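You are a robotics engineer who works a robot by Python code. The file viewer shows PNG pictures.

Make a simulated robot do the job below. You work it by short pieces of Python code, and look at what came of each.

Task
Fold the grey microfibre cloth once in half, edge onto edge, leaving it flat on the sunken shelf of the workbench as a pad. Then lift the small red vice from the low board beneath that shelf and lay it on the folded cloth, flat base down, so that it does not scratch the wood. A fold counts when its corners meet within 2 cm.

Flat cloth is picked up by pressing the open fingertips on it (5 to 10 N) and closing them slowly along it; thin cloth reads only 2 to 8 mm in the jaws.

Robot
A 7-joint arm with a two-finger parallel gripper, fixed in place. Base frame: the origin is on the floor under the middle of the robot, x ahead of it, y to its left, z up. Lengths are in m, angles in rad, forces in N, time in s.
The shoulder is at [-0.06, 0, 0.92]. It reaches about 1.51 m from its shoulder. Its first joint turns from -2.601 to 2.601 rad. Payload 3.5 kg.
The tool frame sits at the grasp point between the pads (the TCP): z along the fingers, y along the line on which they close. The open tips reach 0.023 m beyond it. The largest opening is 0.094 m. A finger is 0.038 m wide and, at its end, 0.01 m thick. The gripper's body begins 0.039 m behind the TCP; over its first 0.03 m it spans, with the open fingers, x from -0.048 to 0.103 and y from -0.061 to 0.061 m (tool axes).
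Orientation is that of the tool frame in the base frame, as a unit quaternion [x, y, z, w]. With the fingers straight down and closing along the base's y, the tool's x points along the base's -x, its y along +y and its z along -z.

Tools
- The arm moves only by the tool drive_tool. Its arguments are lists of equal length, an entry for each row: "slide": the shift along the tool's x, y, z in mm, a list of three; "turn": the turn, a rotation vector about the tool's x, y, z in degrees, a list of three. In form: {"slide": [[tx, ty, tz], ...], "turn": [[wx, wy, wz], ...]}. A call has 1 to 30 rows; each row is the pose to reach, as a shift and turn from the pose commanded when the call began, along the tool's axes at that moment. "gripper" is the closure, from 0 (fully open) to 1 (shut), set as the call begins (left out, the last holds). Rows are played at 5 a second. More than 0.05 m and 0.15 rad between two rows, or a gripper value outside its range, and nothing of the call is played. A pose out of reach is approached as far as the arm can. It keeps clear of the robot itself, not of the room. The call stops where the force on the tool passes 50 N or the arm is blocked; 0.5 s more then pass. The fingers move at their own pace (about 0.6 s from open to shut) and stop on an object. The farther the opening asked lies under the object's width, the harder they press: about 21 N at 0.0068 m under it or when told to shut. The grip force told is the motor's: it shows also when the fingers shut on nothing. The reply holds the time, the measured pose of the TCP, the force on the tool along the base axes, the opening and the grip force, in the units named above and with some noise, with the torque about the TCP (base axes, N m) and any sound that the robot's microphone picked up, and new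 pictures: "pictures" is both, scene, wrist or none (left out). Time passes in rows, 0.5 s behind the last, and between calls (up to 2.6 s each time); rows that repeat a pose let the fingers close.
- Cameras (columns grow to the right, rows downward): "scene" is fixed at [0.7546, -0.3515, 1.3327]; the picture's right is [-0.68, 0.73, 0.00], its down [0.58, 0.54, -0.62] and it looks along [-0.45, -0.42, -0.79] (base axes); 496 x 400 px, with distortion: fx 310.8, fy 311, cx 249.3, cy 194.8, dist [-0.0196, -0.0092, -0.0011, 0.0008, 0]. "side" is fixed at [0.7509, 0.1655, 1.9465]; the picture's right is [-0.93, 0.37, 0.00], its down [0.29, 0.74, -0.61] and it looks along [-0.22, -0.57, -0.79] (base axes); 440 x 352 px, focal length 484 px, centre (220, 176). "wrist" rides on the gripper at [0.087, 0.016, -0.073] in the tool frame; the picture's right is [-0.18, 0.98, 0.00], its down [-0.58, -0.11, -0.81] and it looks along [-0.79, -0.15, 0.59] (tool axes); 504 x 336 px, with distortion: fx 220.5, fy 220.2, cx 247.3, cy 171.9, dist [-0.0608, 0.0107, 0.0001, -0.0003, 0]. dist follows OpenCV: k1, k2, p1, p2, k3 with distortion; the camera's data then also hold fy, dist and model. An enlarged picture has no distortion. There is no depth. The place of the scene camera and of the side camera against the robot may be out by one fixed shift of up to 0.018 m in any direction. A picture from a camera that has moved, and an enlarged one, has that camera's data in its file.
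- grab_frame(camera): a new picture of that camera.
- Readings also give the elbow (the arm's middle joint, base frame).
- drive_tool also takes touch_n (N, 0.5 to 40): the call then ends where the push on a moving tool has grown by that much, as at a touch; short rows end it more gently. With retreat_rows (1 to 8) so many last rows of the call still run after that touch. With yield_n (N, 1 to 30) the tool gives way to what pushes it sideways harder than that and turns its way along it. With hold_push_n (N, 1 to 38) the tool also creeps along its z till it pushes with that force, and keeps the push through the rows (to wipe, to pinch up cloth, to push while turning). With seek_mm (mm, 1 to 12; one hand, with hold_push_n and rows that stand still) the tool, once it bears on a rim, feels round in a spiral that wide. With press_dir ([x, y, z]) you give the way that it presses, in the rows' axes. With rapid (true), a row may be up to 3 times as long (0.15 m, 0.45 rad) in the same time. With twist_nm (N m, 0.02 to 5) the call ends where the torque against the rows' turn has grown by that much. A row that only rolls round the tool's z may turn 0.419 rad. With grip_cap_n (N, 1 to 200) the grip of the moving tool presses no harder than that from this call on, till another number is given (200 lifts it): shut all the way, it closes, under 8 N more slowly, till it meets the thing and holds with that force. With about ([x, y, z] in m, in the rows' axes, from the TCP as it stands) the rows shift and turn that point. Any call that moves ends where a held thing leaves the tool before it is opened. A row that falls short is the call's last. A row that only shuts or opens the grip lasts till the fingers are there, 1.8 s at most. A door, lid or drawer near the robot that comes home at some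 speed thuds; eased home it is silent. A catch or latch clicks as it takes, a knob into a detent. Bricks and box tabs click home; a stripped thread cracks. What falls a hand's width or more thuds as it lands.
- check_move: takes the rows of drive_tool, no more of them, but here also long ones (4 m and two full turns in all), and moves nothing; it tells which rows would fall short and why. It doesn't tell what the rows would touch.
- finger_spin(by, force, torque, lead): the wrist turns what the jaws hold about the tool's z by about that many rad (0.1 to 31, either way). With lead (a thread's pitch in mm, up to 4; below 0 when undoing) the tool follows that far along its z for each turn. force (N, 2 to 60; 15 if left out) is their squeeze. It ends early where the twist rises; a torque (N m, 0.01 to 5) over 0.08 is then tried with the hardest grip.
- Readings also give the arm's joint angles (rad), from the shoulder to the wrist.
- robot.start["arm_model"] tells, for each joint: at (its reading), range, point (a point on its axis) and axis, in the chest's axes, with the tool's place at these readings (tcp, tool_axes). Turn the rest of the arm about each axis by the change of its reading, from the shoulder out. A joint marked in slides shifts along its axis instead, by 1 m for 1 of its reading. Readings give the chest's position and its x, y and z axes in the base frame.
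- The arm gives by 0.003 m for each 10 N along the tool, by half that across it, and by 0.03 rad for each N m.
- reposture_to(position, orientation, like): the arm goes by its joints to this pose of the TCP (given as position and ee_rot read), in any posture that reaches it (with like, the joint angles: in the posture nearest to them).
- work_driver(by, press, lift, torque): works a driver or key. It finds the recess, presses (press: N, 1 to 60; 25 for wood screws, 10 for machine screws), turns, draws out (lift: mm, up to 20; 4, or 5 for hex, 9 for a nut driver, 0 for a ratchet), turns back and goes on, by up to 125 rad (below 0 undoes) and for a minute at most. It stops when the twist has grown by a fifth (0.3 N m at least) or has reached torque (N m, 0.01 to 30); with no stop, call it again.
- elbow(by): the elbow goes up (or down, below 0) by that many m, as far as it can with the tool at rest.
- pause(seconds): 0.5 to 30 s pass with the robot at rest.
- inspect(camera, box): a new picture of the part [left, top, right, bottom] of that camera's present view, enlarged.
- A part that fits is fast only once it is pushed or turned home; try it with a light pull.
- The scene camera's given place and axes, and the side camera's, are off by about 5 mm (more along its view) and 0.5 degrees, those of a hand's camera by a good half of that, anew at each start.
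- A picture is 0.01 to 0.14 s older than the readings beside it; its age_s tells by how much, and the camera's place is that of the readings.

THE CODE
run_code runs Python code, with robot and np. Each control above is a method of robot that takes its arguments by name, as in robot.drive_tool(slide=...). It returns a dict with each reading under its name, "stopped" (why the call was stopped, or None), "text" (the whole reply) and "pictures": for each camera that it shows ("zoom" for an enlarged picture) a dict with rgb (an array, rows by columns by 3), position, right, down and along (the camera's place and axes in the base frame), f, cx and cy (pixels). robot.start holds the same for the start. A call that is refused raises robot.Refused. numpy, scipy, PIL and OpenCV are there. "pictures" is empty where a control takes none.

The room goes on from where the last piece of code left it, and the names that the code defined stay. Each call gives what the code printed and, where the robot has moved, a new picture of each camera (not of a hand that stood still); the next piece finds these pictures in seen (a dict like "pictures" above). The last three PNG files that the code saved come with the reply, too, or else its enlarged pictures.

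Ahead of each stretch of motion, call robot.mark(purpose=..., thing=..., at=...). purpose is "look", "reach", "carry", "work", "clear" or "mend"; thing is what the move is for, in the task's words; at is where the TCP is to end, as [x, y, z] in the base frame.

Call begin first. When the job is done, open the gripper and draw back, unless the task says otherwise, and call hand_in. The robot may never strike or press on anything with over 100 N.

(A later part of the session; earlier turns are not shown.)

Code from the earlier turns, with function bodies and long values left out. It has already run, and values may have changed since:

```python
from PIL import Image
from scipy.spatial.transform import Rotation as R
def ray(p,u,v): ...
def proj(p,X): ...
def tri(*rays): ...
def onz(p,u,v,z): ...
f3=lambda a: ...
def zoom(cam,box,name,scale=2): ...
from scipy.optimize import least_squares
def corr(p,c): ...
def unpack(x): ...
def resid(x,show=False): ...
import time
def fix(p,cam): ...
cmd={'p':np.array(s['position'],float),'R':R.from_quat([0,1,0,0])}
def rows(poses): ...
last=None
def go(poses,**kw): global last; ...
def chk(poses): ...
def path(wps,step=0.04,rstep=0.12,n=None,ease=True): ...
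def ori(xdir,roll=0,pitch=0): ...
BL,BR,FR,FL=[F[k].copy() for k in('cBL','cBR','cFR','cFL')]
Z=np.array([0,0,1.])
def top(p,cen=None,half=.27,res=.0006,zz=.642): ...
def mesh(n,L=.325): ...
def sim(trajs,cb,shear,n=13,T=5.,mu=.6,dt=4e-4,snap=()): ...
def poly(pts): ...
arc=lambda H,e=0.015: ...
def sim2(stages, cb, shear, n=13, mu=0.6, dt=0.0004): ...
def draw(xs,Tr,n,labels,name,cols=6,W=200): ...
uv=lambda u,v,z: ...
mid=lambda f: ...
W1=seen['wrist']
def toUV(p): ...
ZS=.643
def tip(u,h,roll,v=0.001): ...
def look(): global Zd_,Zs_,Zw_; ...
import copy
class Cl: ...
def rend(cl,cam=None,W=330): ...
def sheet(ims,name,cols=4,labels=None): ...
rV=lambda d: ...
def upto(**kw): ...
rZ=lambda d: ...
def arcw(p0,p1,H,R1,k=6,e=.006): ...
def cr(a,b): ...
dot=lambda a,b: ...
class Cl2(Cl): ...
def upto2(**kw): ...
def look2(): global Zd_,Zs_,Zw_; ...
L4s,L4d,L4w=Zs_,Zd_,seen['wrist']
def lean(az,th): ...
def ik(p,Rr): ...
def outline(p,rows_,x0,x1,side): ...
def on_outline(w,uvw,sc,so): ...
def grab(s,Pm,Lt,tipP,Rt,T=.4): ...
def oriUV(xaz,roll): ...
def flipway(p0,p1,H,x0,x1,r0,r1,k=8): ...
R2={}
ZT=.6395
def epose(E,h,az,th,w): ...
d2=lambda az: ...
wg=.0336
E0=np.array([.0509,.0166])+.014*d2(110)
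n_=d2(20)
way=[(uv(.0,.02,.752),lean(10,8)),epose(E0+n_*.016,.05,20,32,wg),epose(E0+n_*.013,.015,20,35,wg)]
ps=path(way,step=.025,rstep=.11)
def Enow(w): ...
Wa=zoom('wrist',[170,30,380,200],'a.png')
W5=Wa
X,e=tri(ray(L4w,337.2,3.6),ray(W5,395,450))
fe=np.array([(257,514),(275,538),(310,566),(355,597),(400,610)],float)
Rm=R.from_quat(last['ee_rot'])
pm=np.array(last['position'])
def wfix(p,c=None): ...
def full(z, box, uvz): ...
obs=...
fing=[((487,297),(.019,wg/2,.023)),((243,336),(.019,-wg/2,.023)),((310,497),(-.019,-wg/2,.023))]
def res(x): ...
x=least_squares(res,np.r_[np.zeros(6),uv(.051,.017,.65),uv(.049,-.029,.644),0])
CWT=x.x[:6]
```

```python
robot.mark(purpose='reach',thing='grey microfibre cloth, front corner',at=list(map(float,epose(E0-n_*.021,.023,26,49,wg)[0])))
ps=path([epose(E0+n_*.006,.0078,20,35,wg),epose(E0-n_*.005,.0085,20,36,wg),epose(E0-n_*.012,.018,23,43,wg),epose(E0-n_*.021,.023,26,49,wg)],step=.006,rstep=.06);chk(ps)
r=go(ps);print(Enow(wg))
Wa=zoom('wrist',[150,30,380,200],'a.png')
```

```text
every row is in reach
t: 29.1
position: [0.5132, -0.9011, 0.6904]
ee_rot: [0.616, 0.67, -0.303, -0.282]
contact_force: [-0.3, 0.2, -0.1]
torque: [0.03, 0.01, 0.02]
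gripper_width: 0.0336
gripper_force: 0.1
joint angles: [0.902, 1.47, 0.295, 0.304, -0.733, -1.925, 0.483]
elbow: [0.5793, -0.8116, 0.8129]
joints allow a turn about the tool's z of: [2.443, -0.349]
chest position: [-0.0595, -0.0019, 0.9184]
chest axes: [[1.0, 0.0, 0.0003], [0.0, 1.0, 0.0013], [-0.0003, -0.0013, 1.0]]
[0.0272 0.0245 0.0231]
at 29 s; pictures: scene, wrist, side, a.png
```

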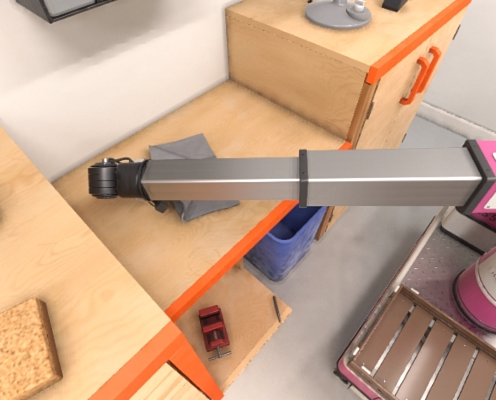

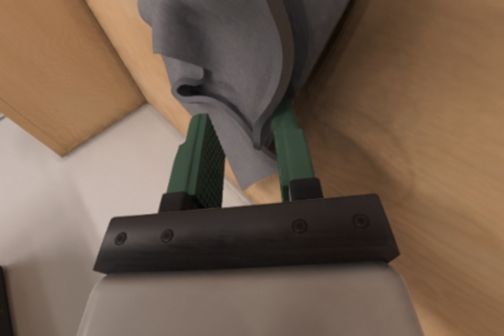

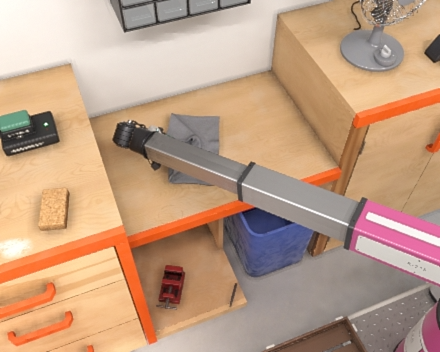

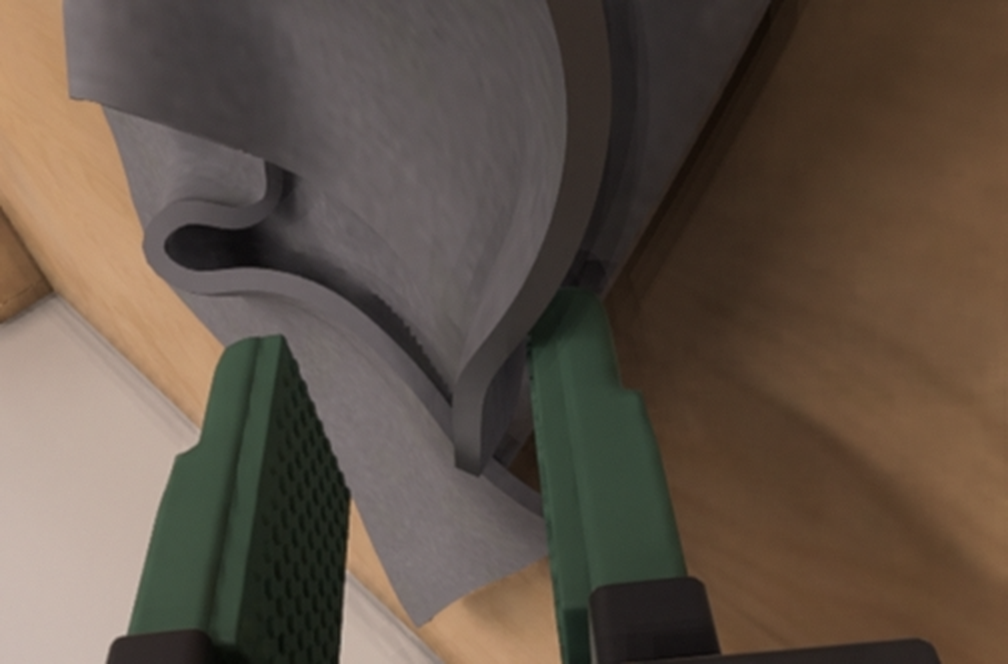

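```python
def toolray(W,q):
    Rm=R.from_quat(last['ee_rot']);pm=np.array(last['position']);o,d=ray(wfix(W),*q);return Rm.inv().apply(o-pm),Rm.inv().apply(d)
for q in((467,470),(470,385),(530,310),(570,220)):
    o,d=toolray(Wa,q);print(q,[np.round((o+d*(xx-o[0])/d[0])*1000,1) for xx in(.03,.019,.005,-.005,-.015)])
Da=fix(zoom('side',[135,130,210,190],'c.png'),'side');Sa=fix(zoom('scene',[130,160,220,232],'b.png'),'scene')
```

```text
(467, 470) [array([ 30. ,  11.2, -18.3]), array([19. ,  9.9, -8.3]), array([5. , 8.2, 4.4]), array([-5. ,  7.1, 13.4]), array([-15. ,   5.9,  22.5])]
(470, 385) [array([30. , 11.9, -6.1]), array([19. , 10.7,  6.1]), array([ 5. ,  9.2, 21.6]), array([-5. ,  8.1, 32.6]), array([-15. ,   7. ,  43.7])]
(530, 310) [array([30. , 19.2,  5. ]), array([19. , 19.3, 19.2]), array([ 5. , 19.5, 37.2]), array([-5. , 19.6, 50.1]), array([-15. ,  19.7,  63. ])]
(570, 220) [array([30. , 25.4, 21.4]), array([19. , 26.6, 38.5]), array([ 5. , 28.2, 60.4]), array([-5. , 29.4, 76. ]), array([-15. ,  30.5,  91.6])]
at 29 s; pictures: c.png, b.png
```

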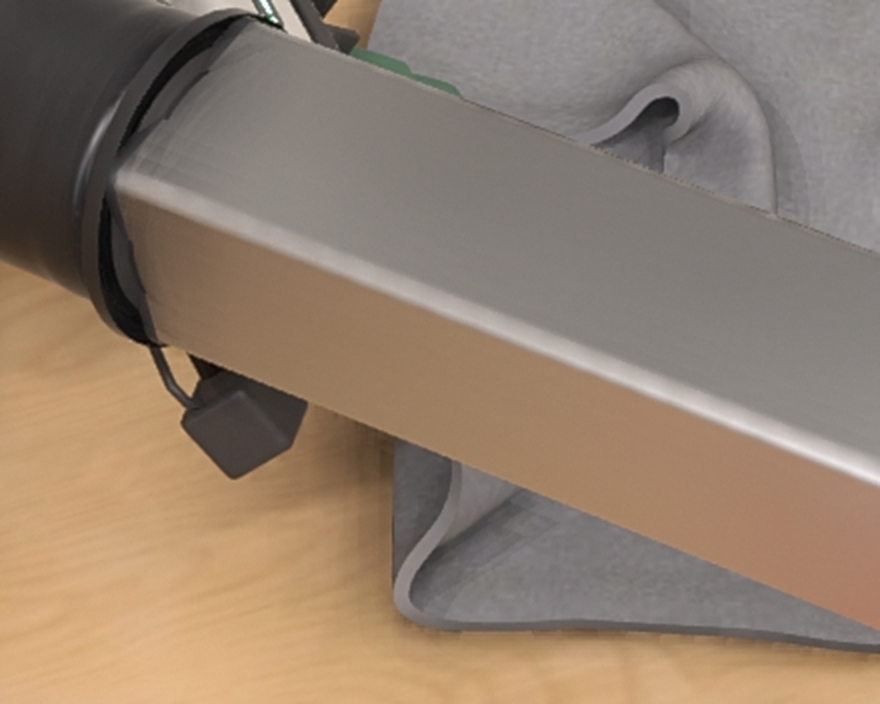

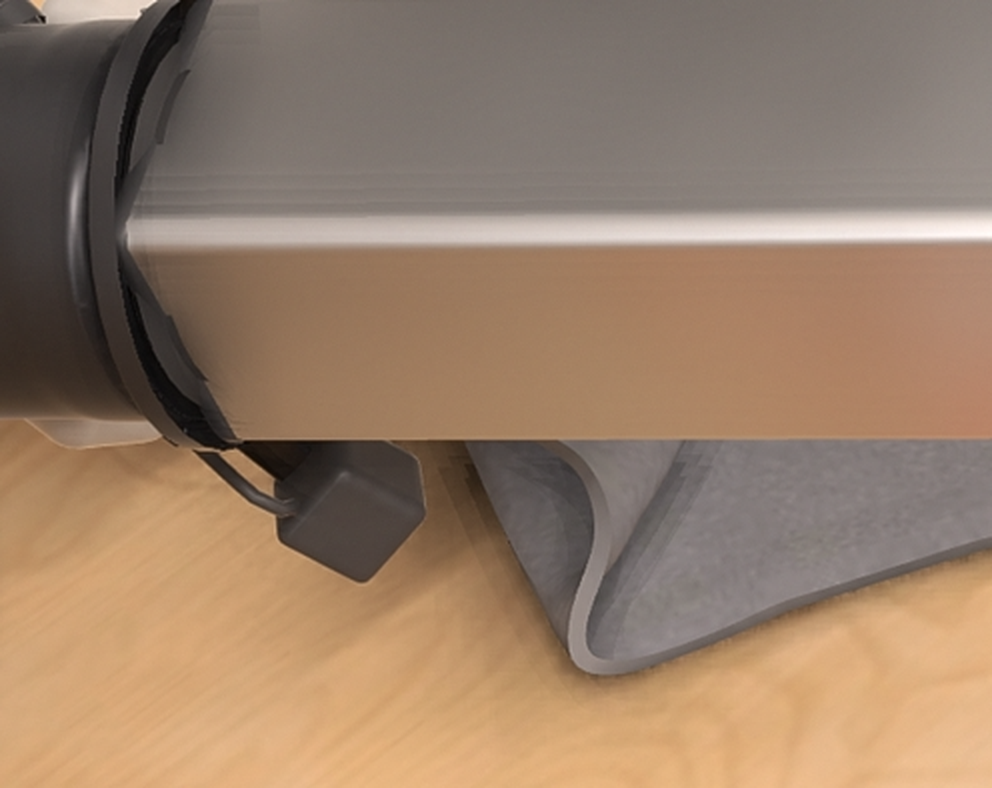

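```python
zt_=cmd['R'].apply([0,0,1]);yt_=cmd['R'].apply([0,1,0])
pg=cmd['p']+zt_*.009+Z*.004
robot.mark(purpose='reach',thing='grey microfibre cloth, front corner',at=list(map(float,pg)))
r=go(path([(pg,cmd['R'])],n=2))
r=go([(cmd['p'],cmd['R'])],gripper=1.0,grip_cap_n=15)
Wa=zoom('wrist',[150,30,380,200],'a.png')
```

```text
t: 29.7
position: [0.5047, -0.9025, 0.688]
ee_rot: [0.615, 0.671, -0.303, -0.281]
contact_force: [0.2, 0.7, 0.0]
torque: [-0.02, -0.02, -0.03]
gripper_width: 0.0336
gripper_force: 0.2
joint angles: [0.909, 1.468, 0.293, 0.302, -0.735, -1.92, 0.48]
elbow: [0.5713, -0.8133, 0.8155]
joints allow a turn about the tool's z of: [2.443, -0.349]
chest position: [-0.0595, -0.0019, 0.9184]
chest axes: [[1.0, 0.0001, 0.0003], [-0.0001, 1.0, 0.0013], [-0.0003, -0.0013, 1.0]]
t: 31.6
position: [0.5052, -0.9023, 0.6882]
ee_rot: [0.615, 0.67, -0.304, -0.283]
contact_force: [-0.5, 0.3, -0.5]
mean force: [0.03, 0.04, 0.03]
torque: [-0.02, 0.03, -0.04]
gripper_width: 0.003
gripper_force: 12.5
joint angles: [0.909, 1.468, 0.293, 0.302, -0.737, -1.923, 0.478]
elbow: [0.5718, -0.8105, 0.8115]
joints allow a turn about the tool's z of: [2.443, -0.349]
chest position: [-0.0595, -0.0019, 0.9184]
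chest axes: [[1.0, 0.0, 0.0003], [0.0, 1.0, 0.0013], [-0.0003, -0.0013, 1.0]]
at 32 s; pictures: scene, wrist, side, a.png
```

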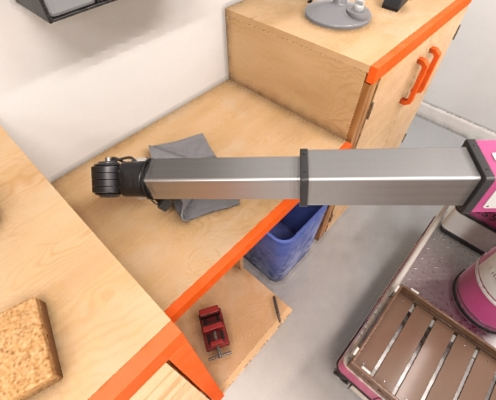

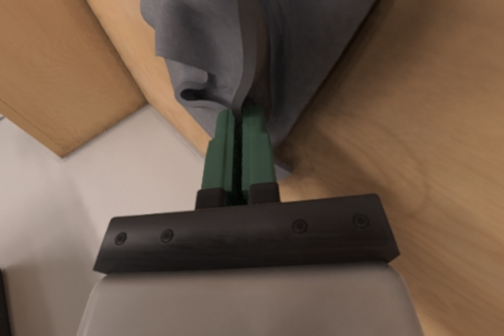

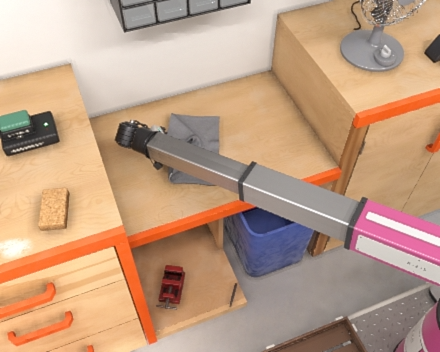

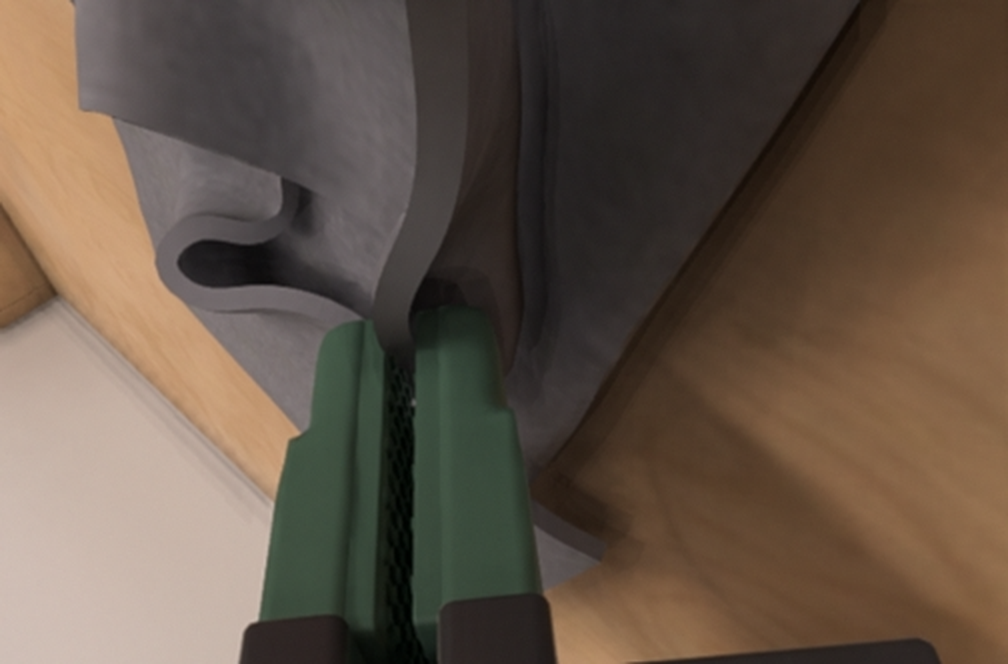

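```python
def tpose(p,xaz,roll):
    Rr=oriUV(xaz,roll);return (uv(p[0],p[1],ZS+p[2])-Rr.apply([0,0,.023]),Rr)
def tipnow(): return toUV(cmd['p']+cmd['R'].apply([0,0,.023]))-[0,0,ZS]
p0=tipnow();print(p0);p1=np.array([-.128,.149,.016])
w=flipway(p0,p1,.048,116,20,49,-45,k=10)
way=[tpose(*q) for q in w[:8]];way[-1]=tpose(w[7][0],25,-38)
ps=path(way,step=.016,rstep=.11);chk(ps);print(len(ps),w[7])
robot.mark(purpose='work',thing='grey microfibre cloth, front corner',at=list(map(float,tpose(p1,20,-45)[0])))
r=go(ps)
look2();Wa=zoom('wrist',[120,0,420,215],'c.png')
```

```text
[0.0104 0.0148 0.0303]
every row is in reach
22 (array([-0.1148,  0.1362,  0.0456]), np.float64(39.19999999999999), np.float64(-26.200000000000003))
t: 39.2
position: [0.4137, -0.7302, 0.7064]
ee_rot: [0.946, 0.03, 0.011, 0.323]
contact_force: [-0.1, 0.1, -0.8]
torque: [-0.01, 0.04, 0.03]
gripper_width: 0.0024
gripper_force: 12.5
joint angles: [0.929, 1.473, 0.119, 0.126, -0.426, -0.941, 2.309]
elbow: [0.3461, -0.5464, 0.8542]
joints allow a turn about the tool's z of: [0.698, -5.236]
chest position: [-0.0596, -0.0015, 0.9184]
chest axes: [[1.0, 0.0, 0.0004], [0.0, 1.0, 0.0009], [-0.0004, -0.0009, 1.0]]
at 39 s; pictures: scene, wrist, side, a.png, b.png, c.png
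```

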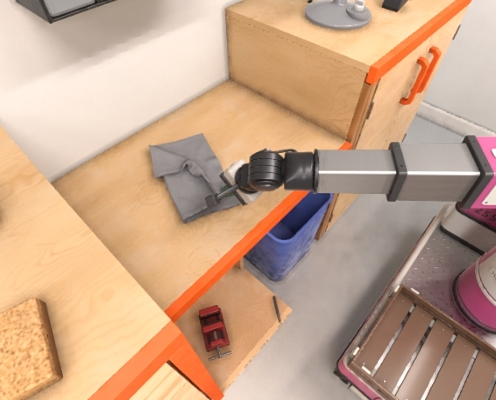

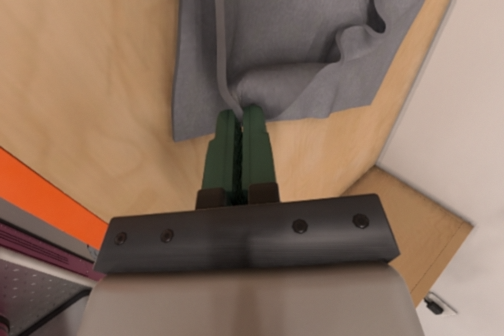

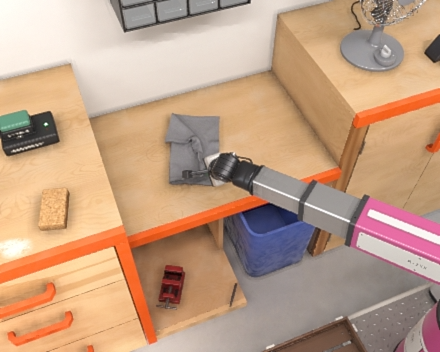

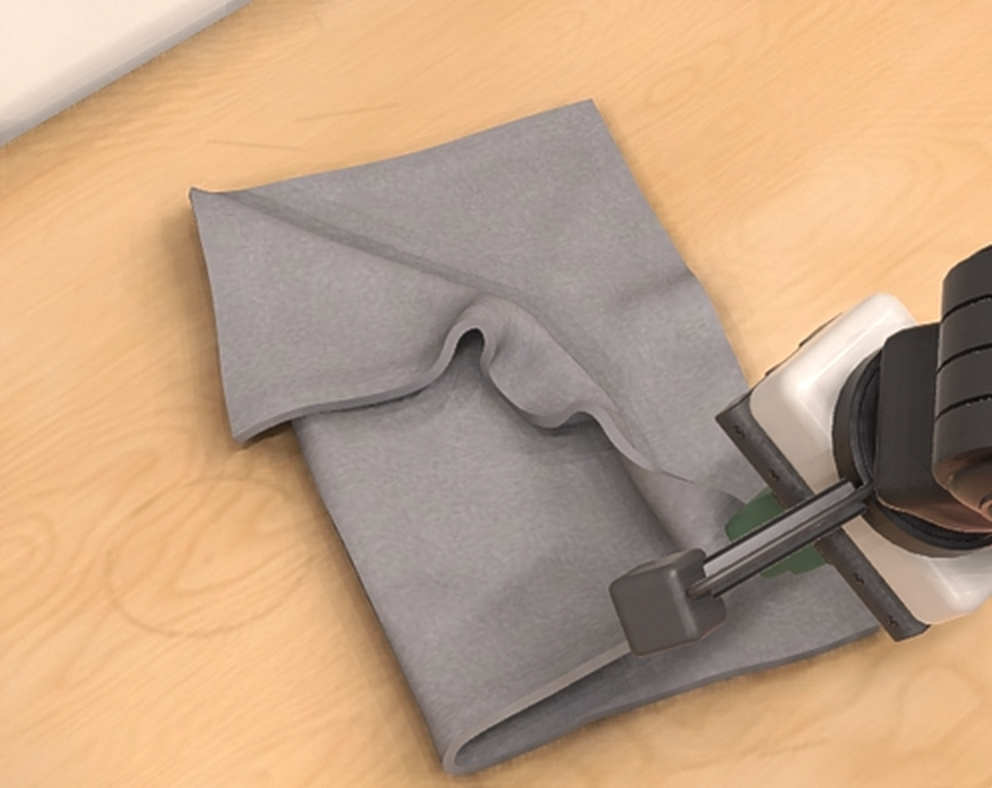

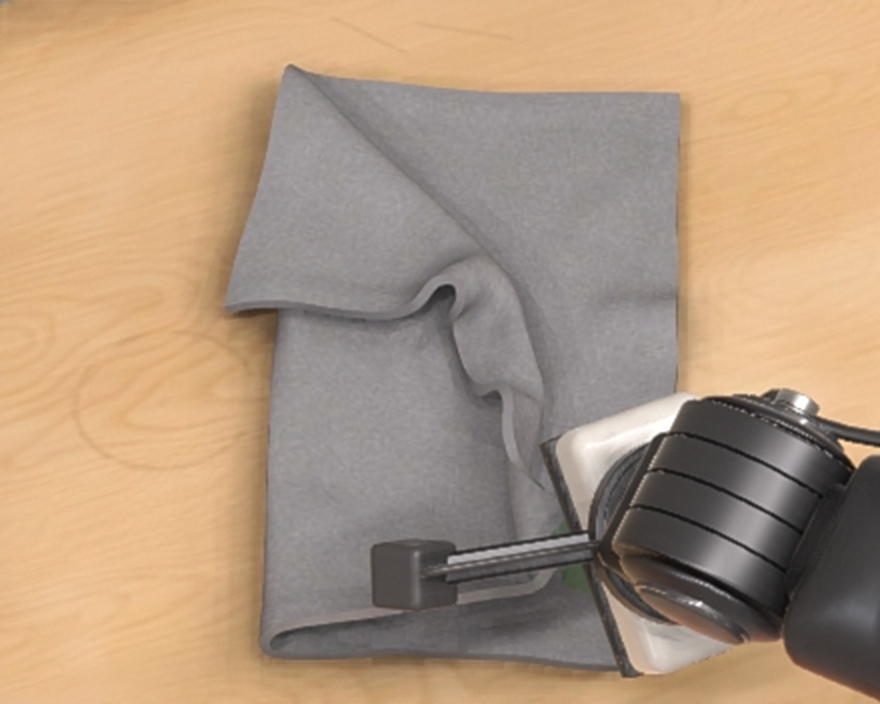

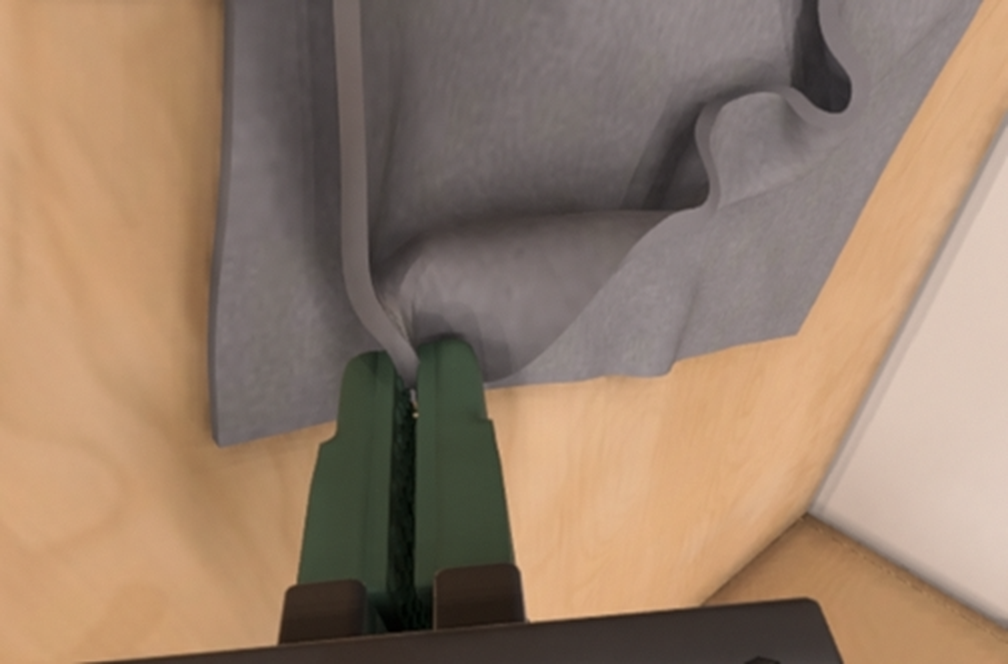

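```python
print('FR',toUV(onz(wfix(Wa),220,446,.643)),'BR',toUV(onz(Zs_,592,99,.643)),toUV(onz(wfix(Wa),797,334,.643)),'crease',toUV(onz(Zs_,443,760,.646)))
p1=np.array([-.128,.151,.017])
r=go(path([tpose((-.123,.145,.03),22,-42),tpose(p1,20,-45)],n=4))
look2();Wa=zoom('wrist',[120,0,420,215],'c.png')
```

```text
FR [-0.1434  0.1608  0.643 ] BR [-0.1467 -0.1564  0.643 ] [-0.149  -0.1648  0.643 ] crease [0.0226 0.1519 0.646 ]
t: 40.9
position: [0.4091, -0.7097, 0.6745]
ee_rot: [0.924, -0.009, -0.006, 0.381]
contact_force: [-0.1, -0.2, -0.5]
torque: [0.02, 0.02, -0.03]
gripper_width: 0.0024
gripper_force: 12.4
joint angles: [0.894, 1.41, 0.108, 0.115, -0.639, -0.871, 2.552]
elbow: [0.3506, -0.5102, 0.8121]
joints allow a turn about the tool's z of: [0.349, -5.585]
chest position: [-0.0596, -0.0015, 0.9184]
chest axes: [[1.0, 0.0, 0.0004], [0.0, 1.0, 0.0009], [-0.0004, -0.0009, 1.0]]
at 41 s; pictures: scene, wrist, side, a.png, b.png, c.png
```

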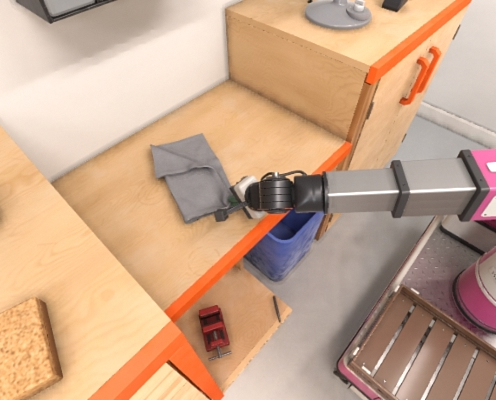

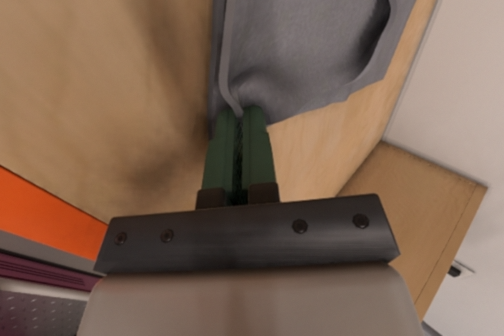

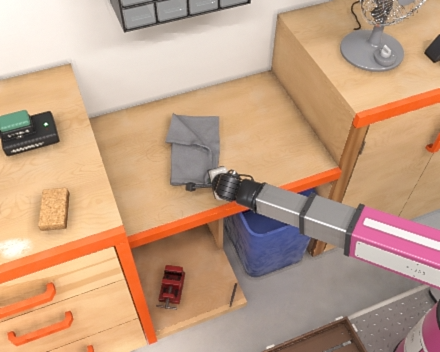

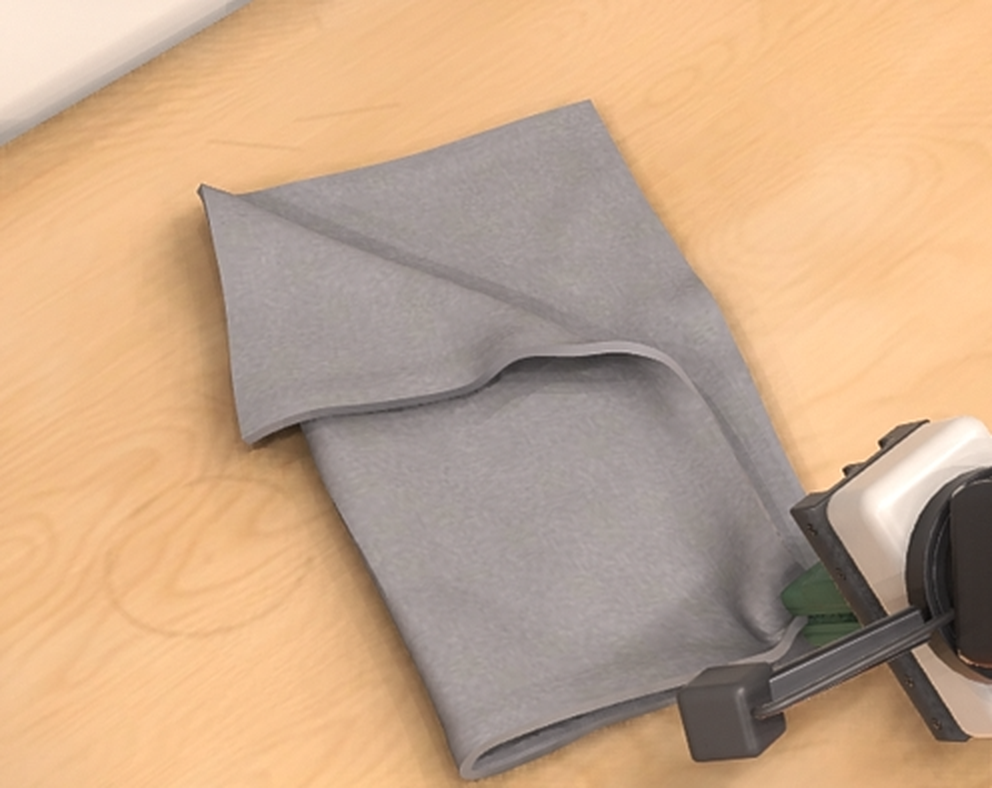

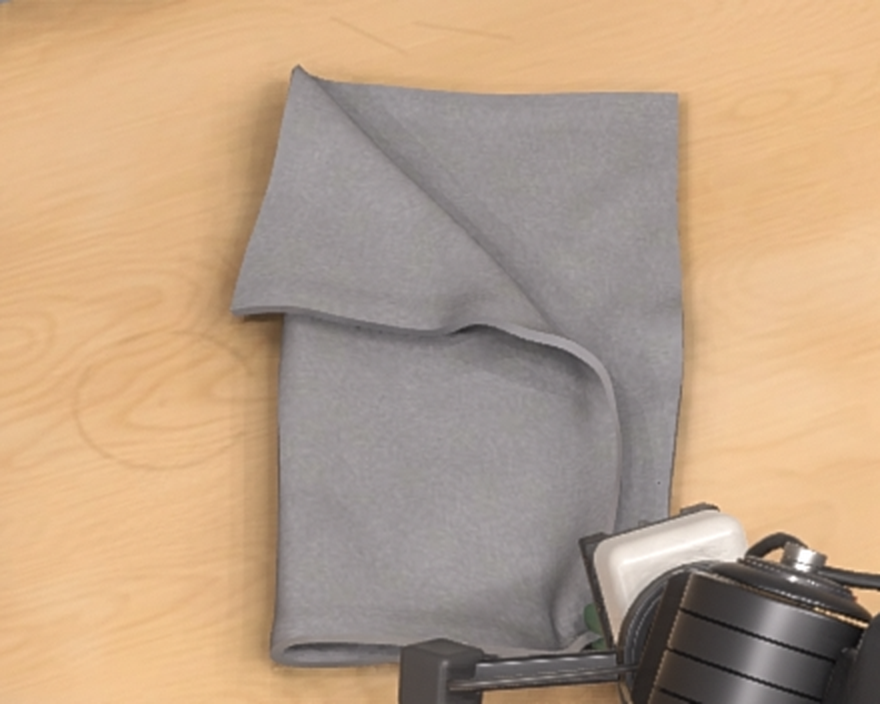

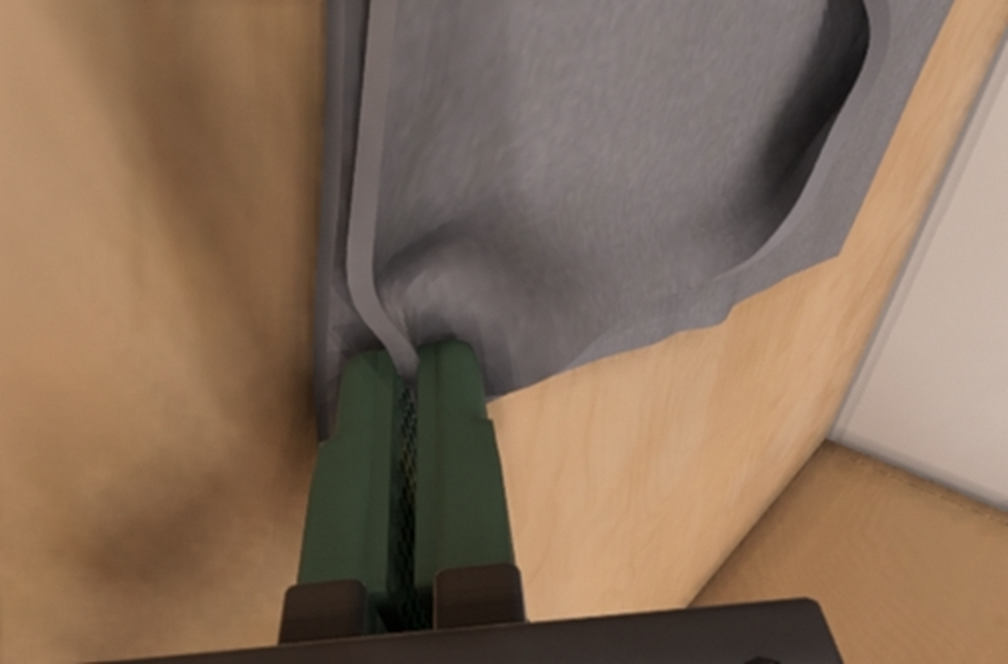

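```python
robot.mark(purpose='clear',thing='grey microfibre cloth, front corner',at=list(map(float,tpose((-.02,.09,.085),85,5)[0])))
zt_=cmd['R'].apply([0,0,1])
ps=[(cmd['p']+Z*.001,cmd['R']),(cmd['p']+Z*.002,cmd['R'])]+path([(cmd['p']-zt_*.028,cmd['R']),tpose((-.105,.165,.07),38,-32),tpose((-.02,.09,.085),85,5)],step=.022,rstep=.12);chk(ps)
r=go(ps,gripper=0.79)
look2();Wa=zoom('wrist',[0,0,420,215],'c.png')
```

```text
every row is in reach
t: 45.1
position: [0.4886, -0.8247, 0.7492]
ee_rot: [0.849, 0.526, -0.021, -0.038]
contact_force: [0.3, 0.2, 0.0]
torque: [-0.01, 0.02, -0.02]
gripper_width: 0.0197
gripper_force: 0.1
joint angles: [0.976, 1.574, 0.229, 0.236, -0.042, -1.651, 1.052]
elbow: [0.4479, -0.7484, 0.9269]
joints allow a turn about the tool's z of: [1.92, -4.014]
chest position: [-0.0595, -0.0018, 0.9184]
chest axes: [[1.0, 0.0, 0.0004], [0.0, 1.0, 0.0012], [-0.0004, -0.0012, 1.0]]
at 45 s; pictures: scene, wrist, side, a.png, b.png, c.png
```

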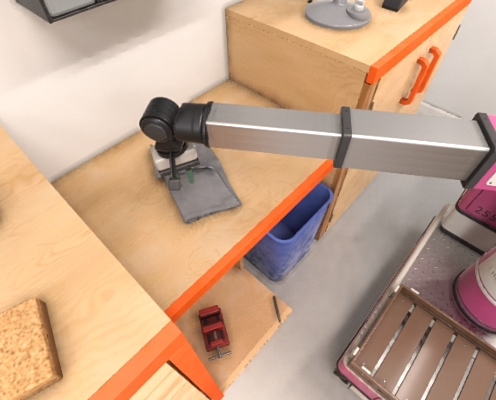

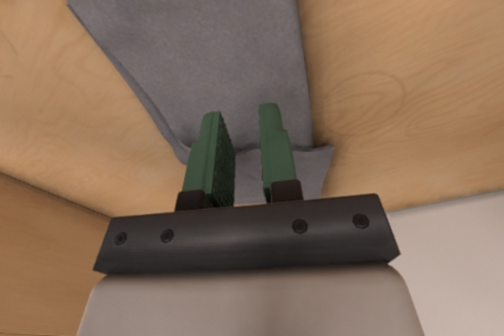

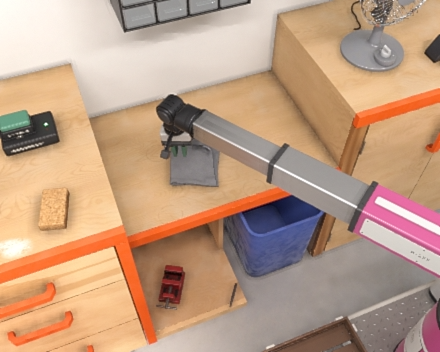

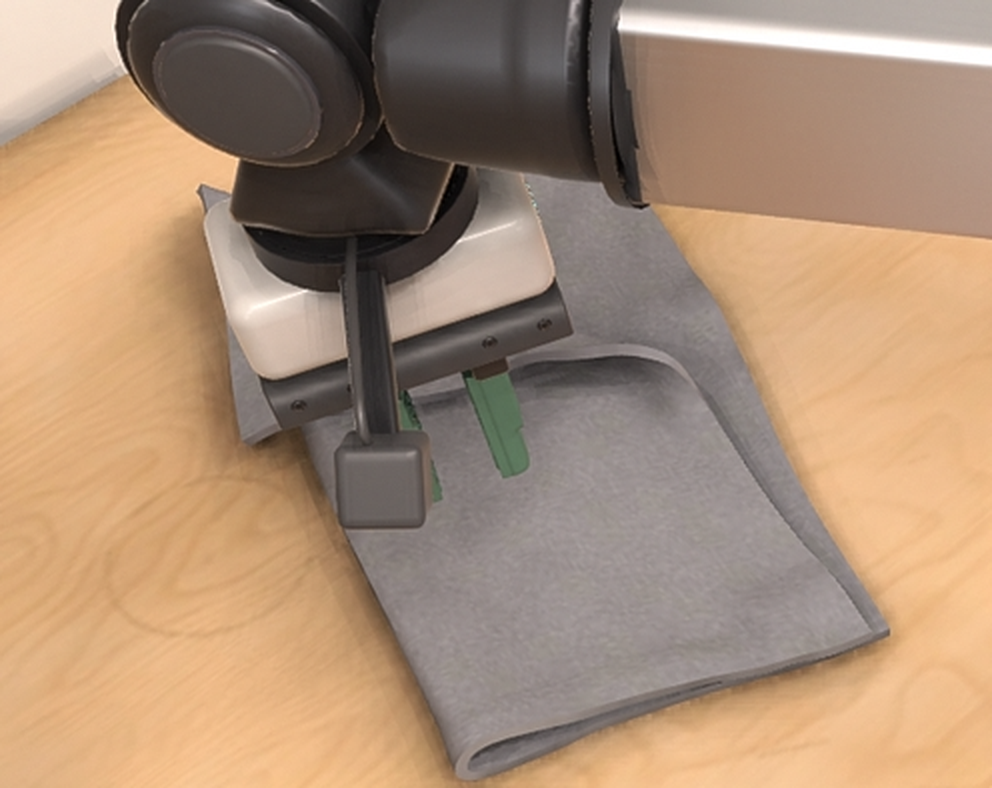

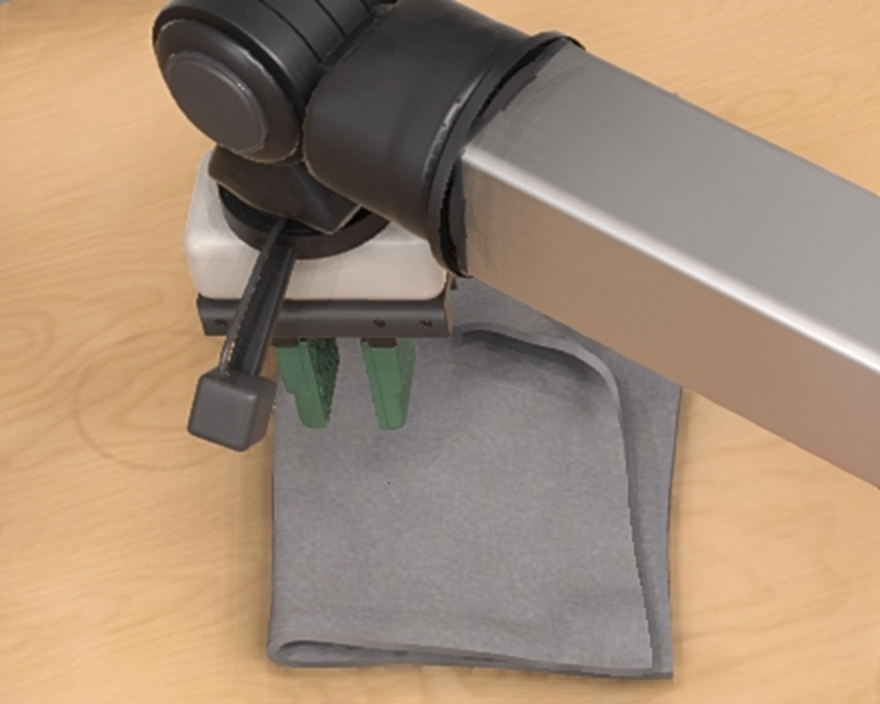

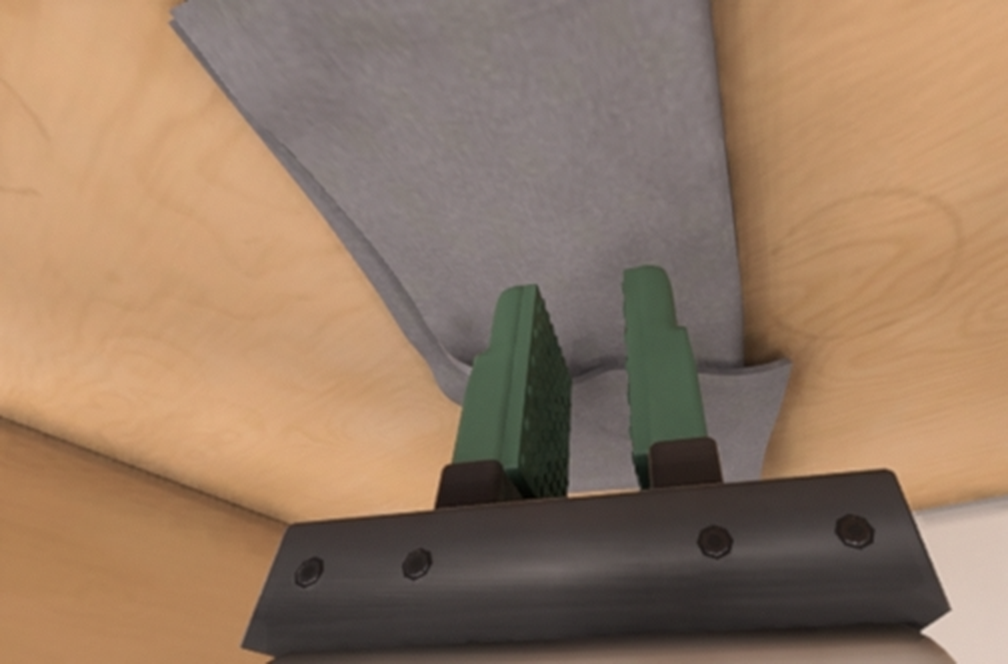

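```python
print('FL',toUV(onz(Zd_,652,668,.647)),'FR',toUV(onz(Zd_,673,674,.643)),toUV(onz(Zs_,872,630,.647)),toUV(onz(Zs_,889,631,.643)))
W6=zoom('wrist',[280,115,364,171],'a.png');S6=fix(zoom('scene',[140,160,185,196],'b.png'),'scene')
Image.fromarray(W5['rgb'][400:640,250:610]).resize((1080,720),Image.LANCZOS).save('c.png')
```

```text
FL [-0.134   0.1674  0.647 ] FR [-0.1424  0.1675  0.643 ] [-0.1356  0.1666  0.647 ] [-0.1422  0.167   0.643 ]
at 45 s; pictures: a.png, b.png, c.png
```

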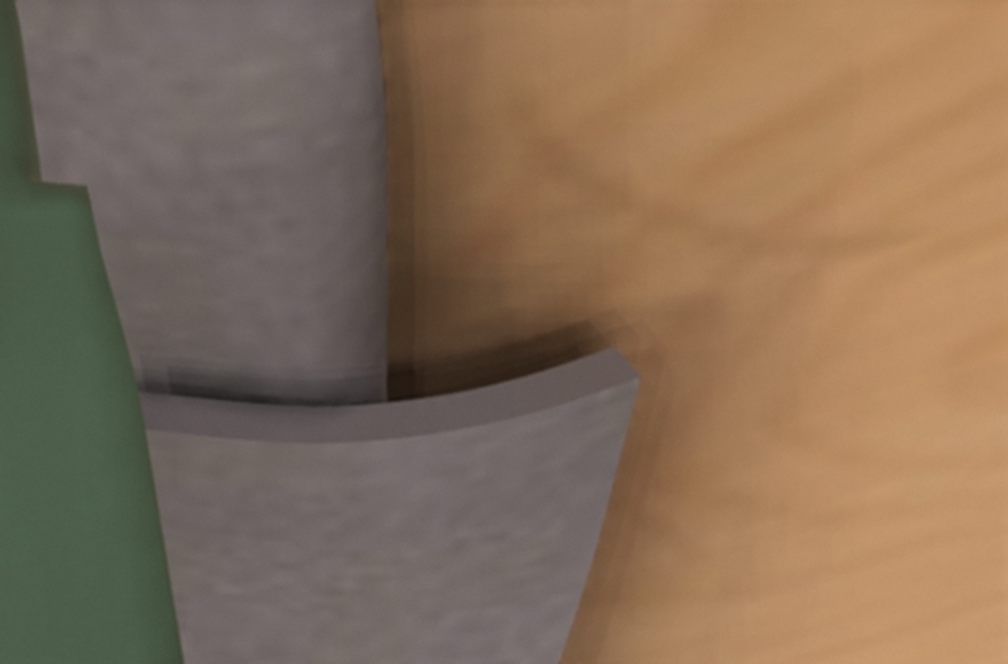

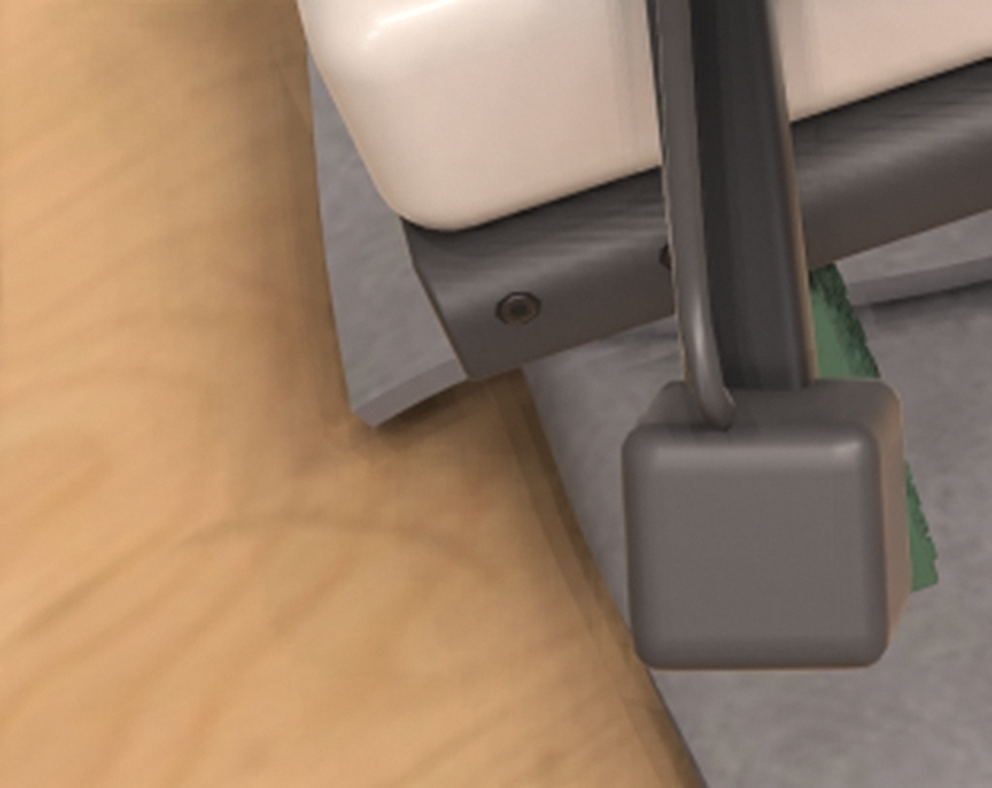

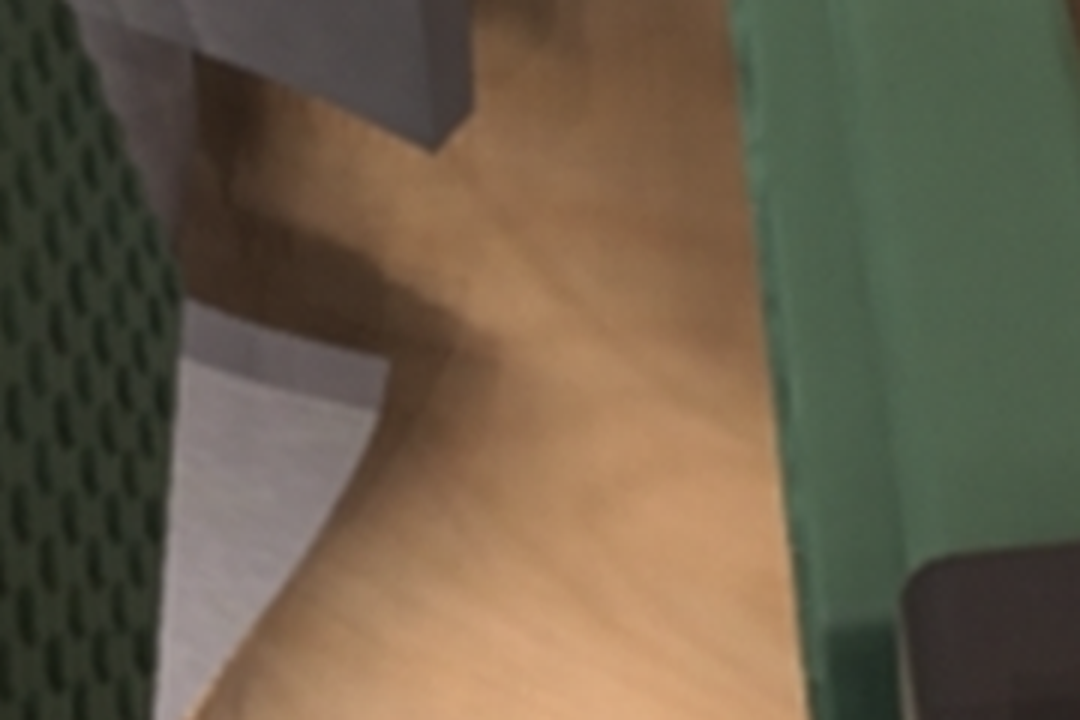

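```python
print(toUV(tri(ray(wfix(W6),638,379),ray(S6,354,412))[0]),[np.round(toUV(onz(S6,354,412,zz)),4) for zz in(.644,.648,.652)],[np.round(toUV(onz(wfix(W6),638,379,zz)),4) for zz in(.644,.648,.652)],toUV(onz(S6,524,372,.645)))
def fing_run(s,poses,T,mup,mc=(.1625,-.1625)):
    # poses: list of (E(u,v,h above table), az, th, w)
    g=np.arange(0,.075,.005);Pm=[(mc[0]-np.sign(mc[0])*a_,mc[1]-np.sign(mc[1])*b_) for a_ in g for b_ in g];Ws=s.wts(Pm)
    A=np.array([np.r_[e,az,th,w] for e,az,th,w in poses],float);ns=int(T/s.dt);t=np.linspace(0,len(A)-1,ns+1);A=np.stack([np.interp(t,np.arange(len(A)),A[:,k]) for k in range(6)],1)
    az=np.radians(A[:,3]);th=np.radians(A[:,4]);h=np.stack([np.cos(az),np.sin(az),0*az],1);X=np.stack([-np.sin(az),np.cos(az),0*az],1)
    Y=h*np.cos(th)[:,None]-Z*np.sin(th)[:,None];Zt=-h*np.sin(th)[:,None]-Z*np.cos(th)[:,None];M=np.stack([X,Y,Zt],2);E=A[:,:3]-[0,0,.002];half=np.array([.019,.005,.025])
    cen=[E+Y*.005-Zt*.025,E-Y*(A[:,5:6]+.005)-Zt*.025]
    for it in range(ns):
        x0=s.x.copy();s.step();P_=Ws@x0;dv=0
        for c in cen:
            L=(P_-c[it])@M[it];q=abs(L)-half;o=np.maximum(q,0);d=np.sqrt(dot(o,o));ok=d<.003
            if not ok.any():continue
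            L=L[ok];q=q[ok];o=o[ok];d=d[ok];ins=d<1e-7;nl=o/(d[:,None]+1e-12);nl[ins]=np.eye(3)[q[ins].argmax(1)];d=np.where(ins,q.max(1),d);nl*=np.sign(L);nn=nl@M[it].T
            vf=(c[it+1]+L@M[it+1].T-P_[ok])/s.dt;Wk=Ws[ok]
            for rep in range(3):
                vr=Wk@s.v-vf;vn=dot(vr,nn);gp=d-.002;j=np.maximum(-np.where(gp<0,gp*.15,gp)/s.dt-vn,0);act=j>0
                if not act.any():break
                cw=1/np.maximum(Wk@(Wk[act].sum(0)),.3);j*=cw;vt=vr-vn[:,None]*nn;sp=np.sqrt(dot(vt,vt))+1e-12
                s.v+=Wk.T@(j[:,None]*nn-vt*(np.minimum(mup*j,sp*cw)/sp)[:,None])
        s.x[:]=x0+s.dt*s.v;s.x[:,2]=np.maximum(s.x[:,2],0)
    tipm=(s.wts([mc,(mc[0],mc[1]-np.sign(mc[1])*.02),(mc[0]-np.sign(mc[0])*.02,mc[1])])@s.x-E[-1])@M[-1]
    return np.round(tipm*1000*[1,-1,-1],1)   # along width, above pad, depth
base=[]
for key in((5,.075),(1,.04)):
    d=copy.deepcopy(R2[key]);d.th=.0065;d.rest(.6);base.append(d);g=d.x.reshape(d.n,d.n,3);print(d.cor()['BL'],g[-2,0],g[-1,1],g[-3,0],'crease',g[:int(d.n*.7),d.n//2,0].max())
sheet([rend(b) for b in base],'a.png',2)
```

```text
[ 0.0463 -0.0189  0.6515] [array([ 0.0467, -0.0252,  0.644 ]), array([ 0.0467, -0.0214,  0.648 ]), array([ 0.0468, -0.0175,  0.652 ])] [array([ 0.0473, -0.0286,  0.644 ]), array([ 0.0466, -0.0239,  0.648 ]), array([ 0.0458, -0.0193,  0.652 ])] [ 0.0243 -0.0213  0.645 ]
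[ 0.0566 -0.0165  0.    ] [ 0.0502 -0.0358  0.    ] [ 0.0376 -0.0094  0.0002] [ 0.0438 -0.0551  0.    ] crease 0.020211843032374815
[ 0.0435 -0.0165  0.    ] [ 0.0381 -0.0338  0.    ] [ 0.0264 -0.011   0.0016] [ 0.0325 -0.0509 -0.    ] crease 0.01431584467318429
at 45 s; pictures: a.png
```

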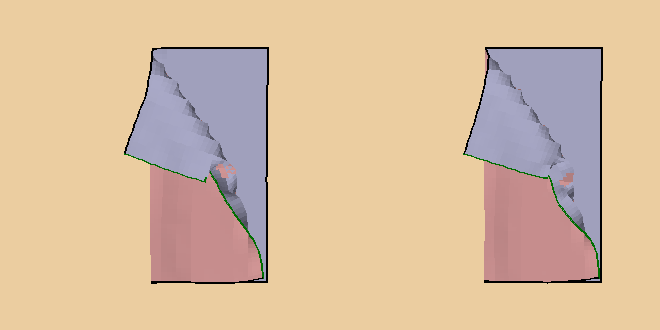

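```python
PATHS={'A':[(6,-1,22),(-3,-1,22),(-9,10,35),(-18,18,48),(-26,18,48)],
'B':[(6,-1,22),(-3,-1,22),(-7,15,42),(-14,25,52),(-30,19,52)],
'C':[(6,-1,22),(-3,-1,22),(-10,20,45),(-18,34,52),(-36,22,52)],
'D':[(6,-1,22),(-3,-1,25),(-6,6,48),(-16,12,52),(-28,15,52)]}
t0=time.time()
for k,pth in PATHS.items():
  for mup in(.9,1.5):
    for az in(10,30):
        d=copy.deepcopy(base[1]);c0=d.cor()['BL'][:2].copy();e0=c0-.006*d2(az+90)
        P_=[(np.r_[e0+d2(az)*o/1000,h/1000],az,th,.045) for o,h,th in pth]
        o1=fing_run(d,P_,1.2,mup);e,_,th,_=P_[-1];yv=np.r_[d2(az)*np.cos(np.radians(th)),-np.sin(np.radians(th))]
        o2=fing_run(d,[P_[-1],(e-yv*.0205,az,th,.004)],.5,mup)
        print(k,mup,az,'before',o1[0],'closed',o2[0],o2[1],o2[2])
print(time.time()-t0)
```

```text
A 0.9 10 before [ 3.1 -2.4 -2. ] closed [ 12.6 -45.    3.3] [ 20.3 -29.   -5.8] [ -5.7 -39.7  -2.6]
A 0.9 30 before [ 7.9 -2.8 -2. ] closed [  9.3 -46.7   5.1] [ 23.4 -34.2  -1.5] [ -4.5 -37.   -5.6]
A 1.5 10 before [ 4.2  5.4 -2.7] closed [ 6.5  3.3 -2. ] [19.7 -8.3 -8.9] [ -8.1 -10.2  -2.5]
A 1.5 30 before [ 5.3  3.1 -2. ] closed [ 5.8 -2.2 -2. ] [ 22.1 -12.5  -3.4] [ -6.1 -16.5  -6.5]
B 0.9 10 before [ 4.3 -7.9 -2. ] closed [ 14.5 -48.4   8.2] [ 22.  -33.3  -2.5] [ -4.  -43.7   2.1]
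B 0.9 30 before [ 3.9 -3.5 -7. ] closed [  4.5 -46.2   5.3] [ 18.9 -34.1  -1.2] [ -8.8 -36.9  -6.3]
B 1.5 10 before [ 6.7  4.3 -4.2] closed [ 5.9  2.7 -2.1] [ 19.6 -10.2  -5.3] [ -8.4 -11.3  -1.9]
B 1.5 30 before [ 4.1 -4.7 -8.3] closed [  9.5 -53.2  14.2] [ 23.7 -42.4   5.2] [ -4.3 -44.3   2.8]
C 0.9 10 before [ 14.7 -34.6  11.8] closed [ 14.7 -55.1  11.8] [ 22.2 -40.3   0.8] [ -3.7 -50.4   5.7]
C 0.9 30 before [  9.  -37.5  15.5] closed [  8.9 -58.2  15.7] [ 23.2 -47.4   7. ] [ -4.9 -49.3   4.4]
C 1.5 10 before [ 6.2  2.3 -6.1] closed [ 5.5 -0.7 -3.1] [ 20.  -13.   -5.6] [ -7.7 -15.6  -1. ]
C 1.5 30 before [ 2.  -8.8 -4.8] closed [ 2.8 -4.  -4.8] [ 21.3 -10.6  -1. ] [ -5.4 -20.1   2.8]
D 0.9 10 before [ 0.7  1.4 -3. ] closed [ 11.2 -41.6   5.9] [ 18.8 -25.4  -3.1] [ -7.1 -36.7  -0.3]
D 0.9 30 before [ 5.7  1.8 -3.4] closed [  4.3 -39.7   3.4] [ 18.5 -26.8  -2.3] [ -9.4 -29.7  -7.3]
D 1.5 10 before [ 1.2  2.4 -3.5] closed [ 4.1 -1.6 -6.6] [ 19.6 -11.2  -7.6] [ -7.5 -15.    0.9]
D 1.5 30 before [ 5.   6.3 -1.3] closed [5.1 2.  0.8] [21.3 -3.9 -9. ] [-8.4 -8.  -9.7]
113.92592144012451
at 45 s; pictures: none, as the robot has not moved
```

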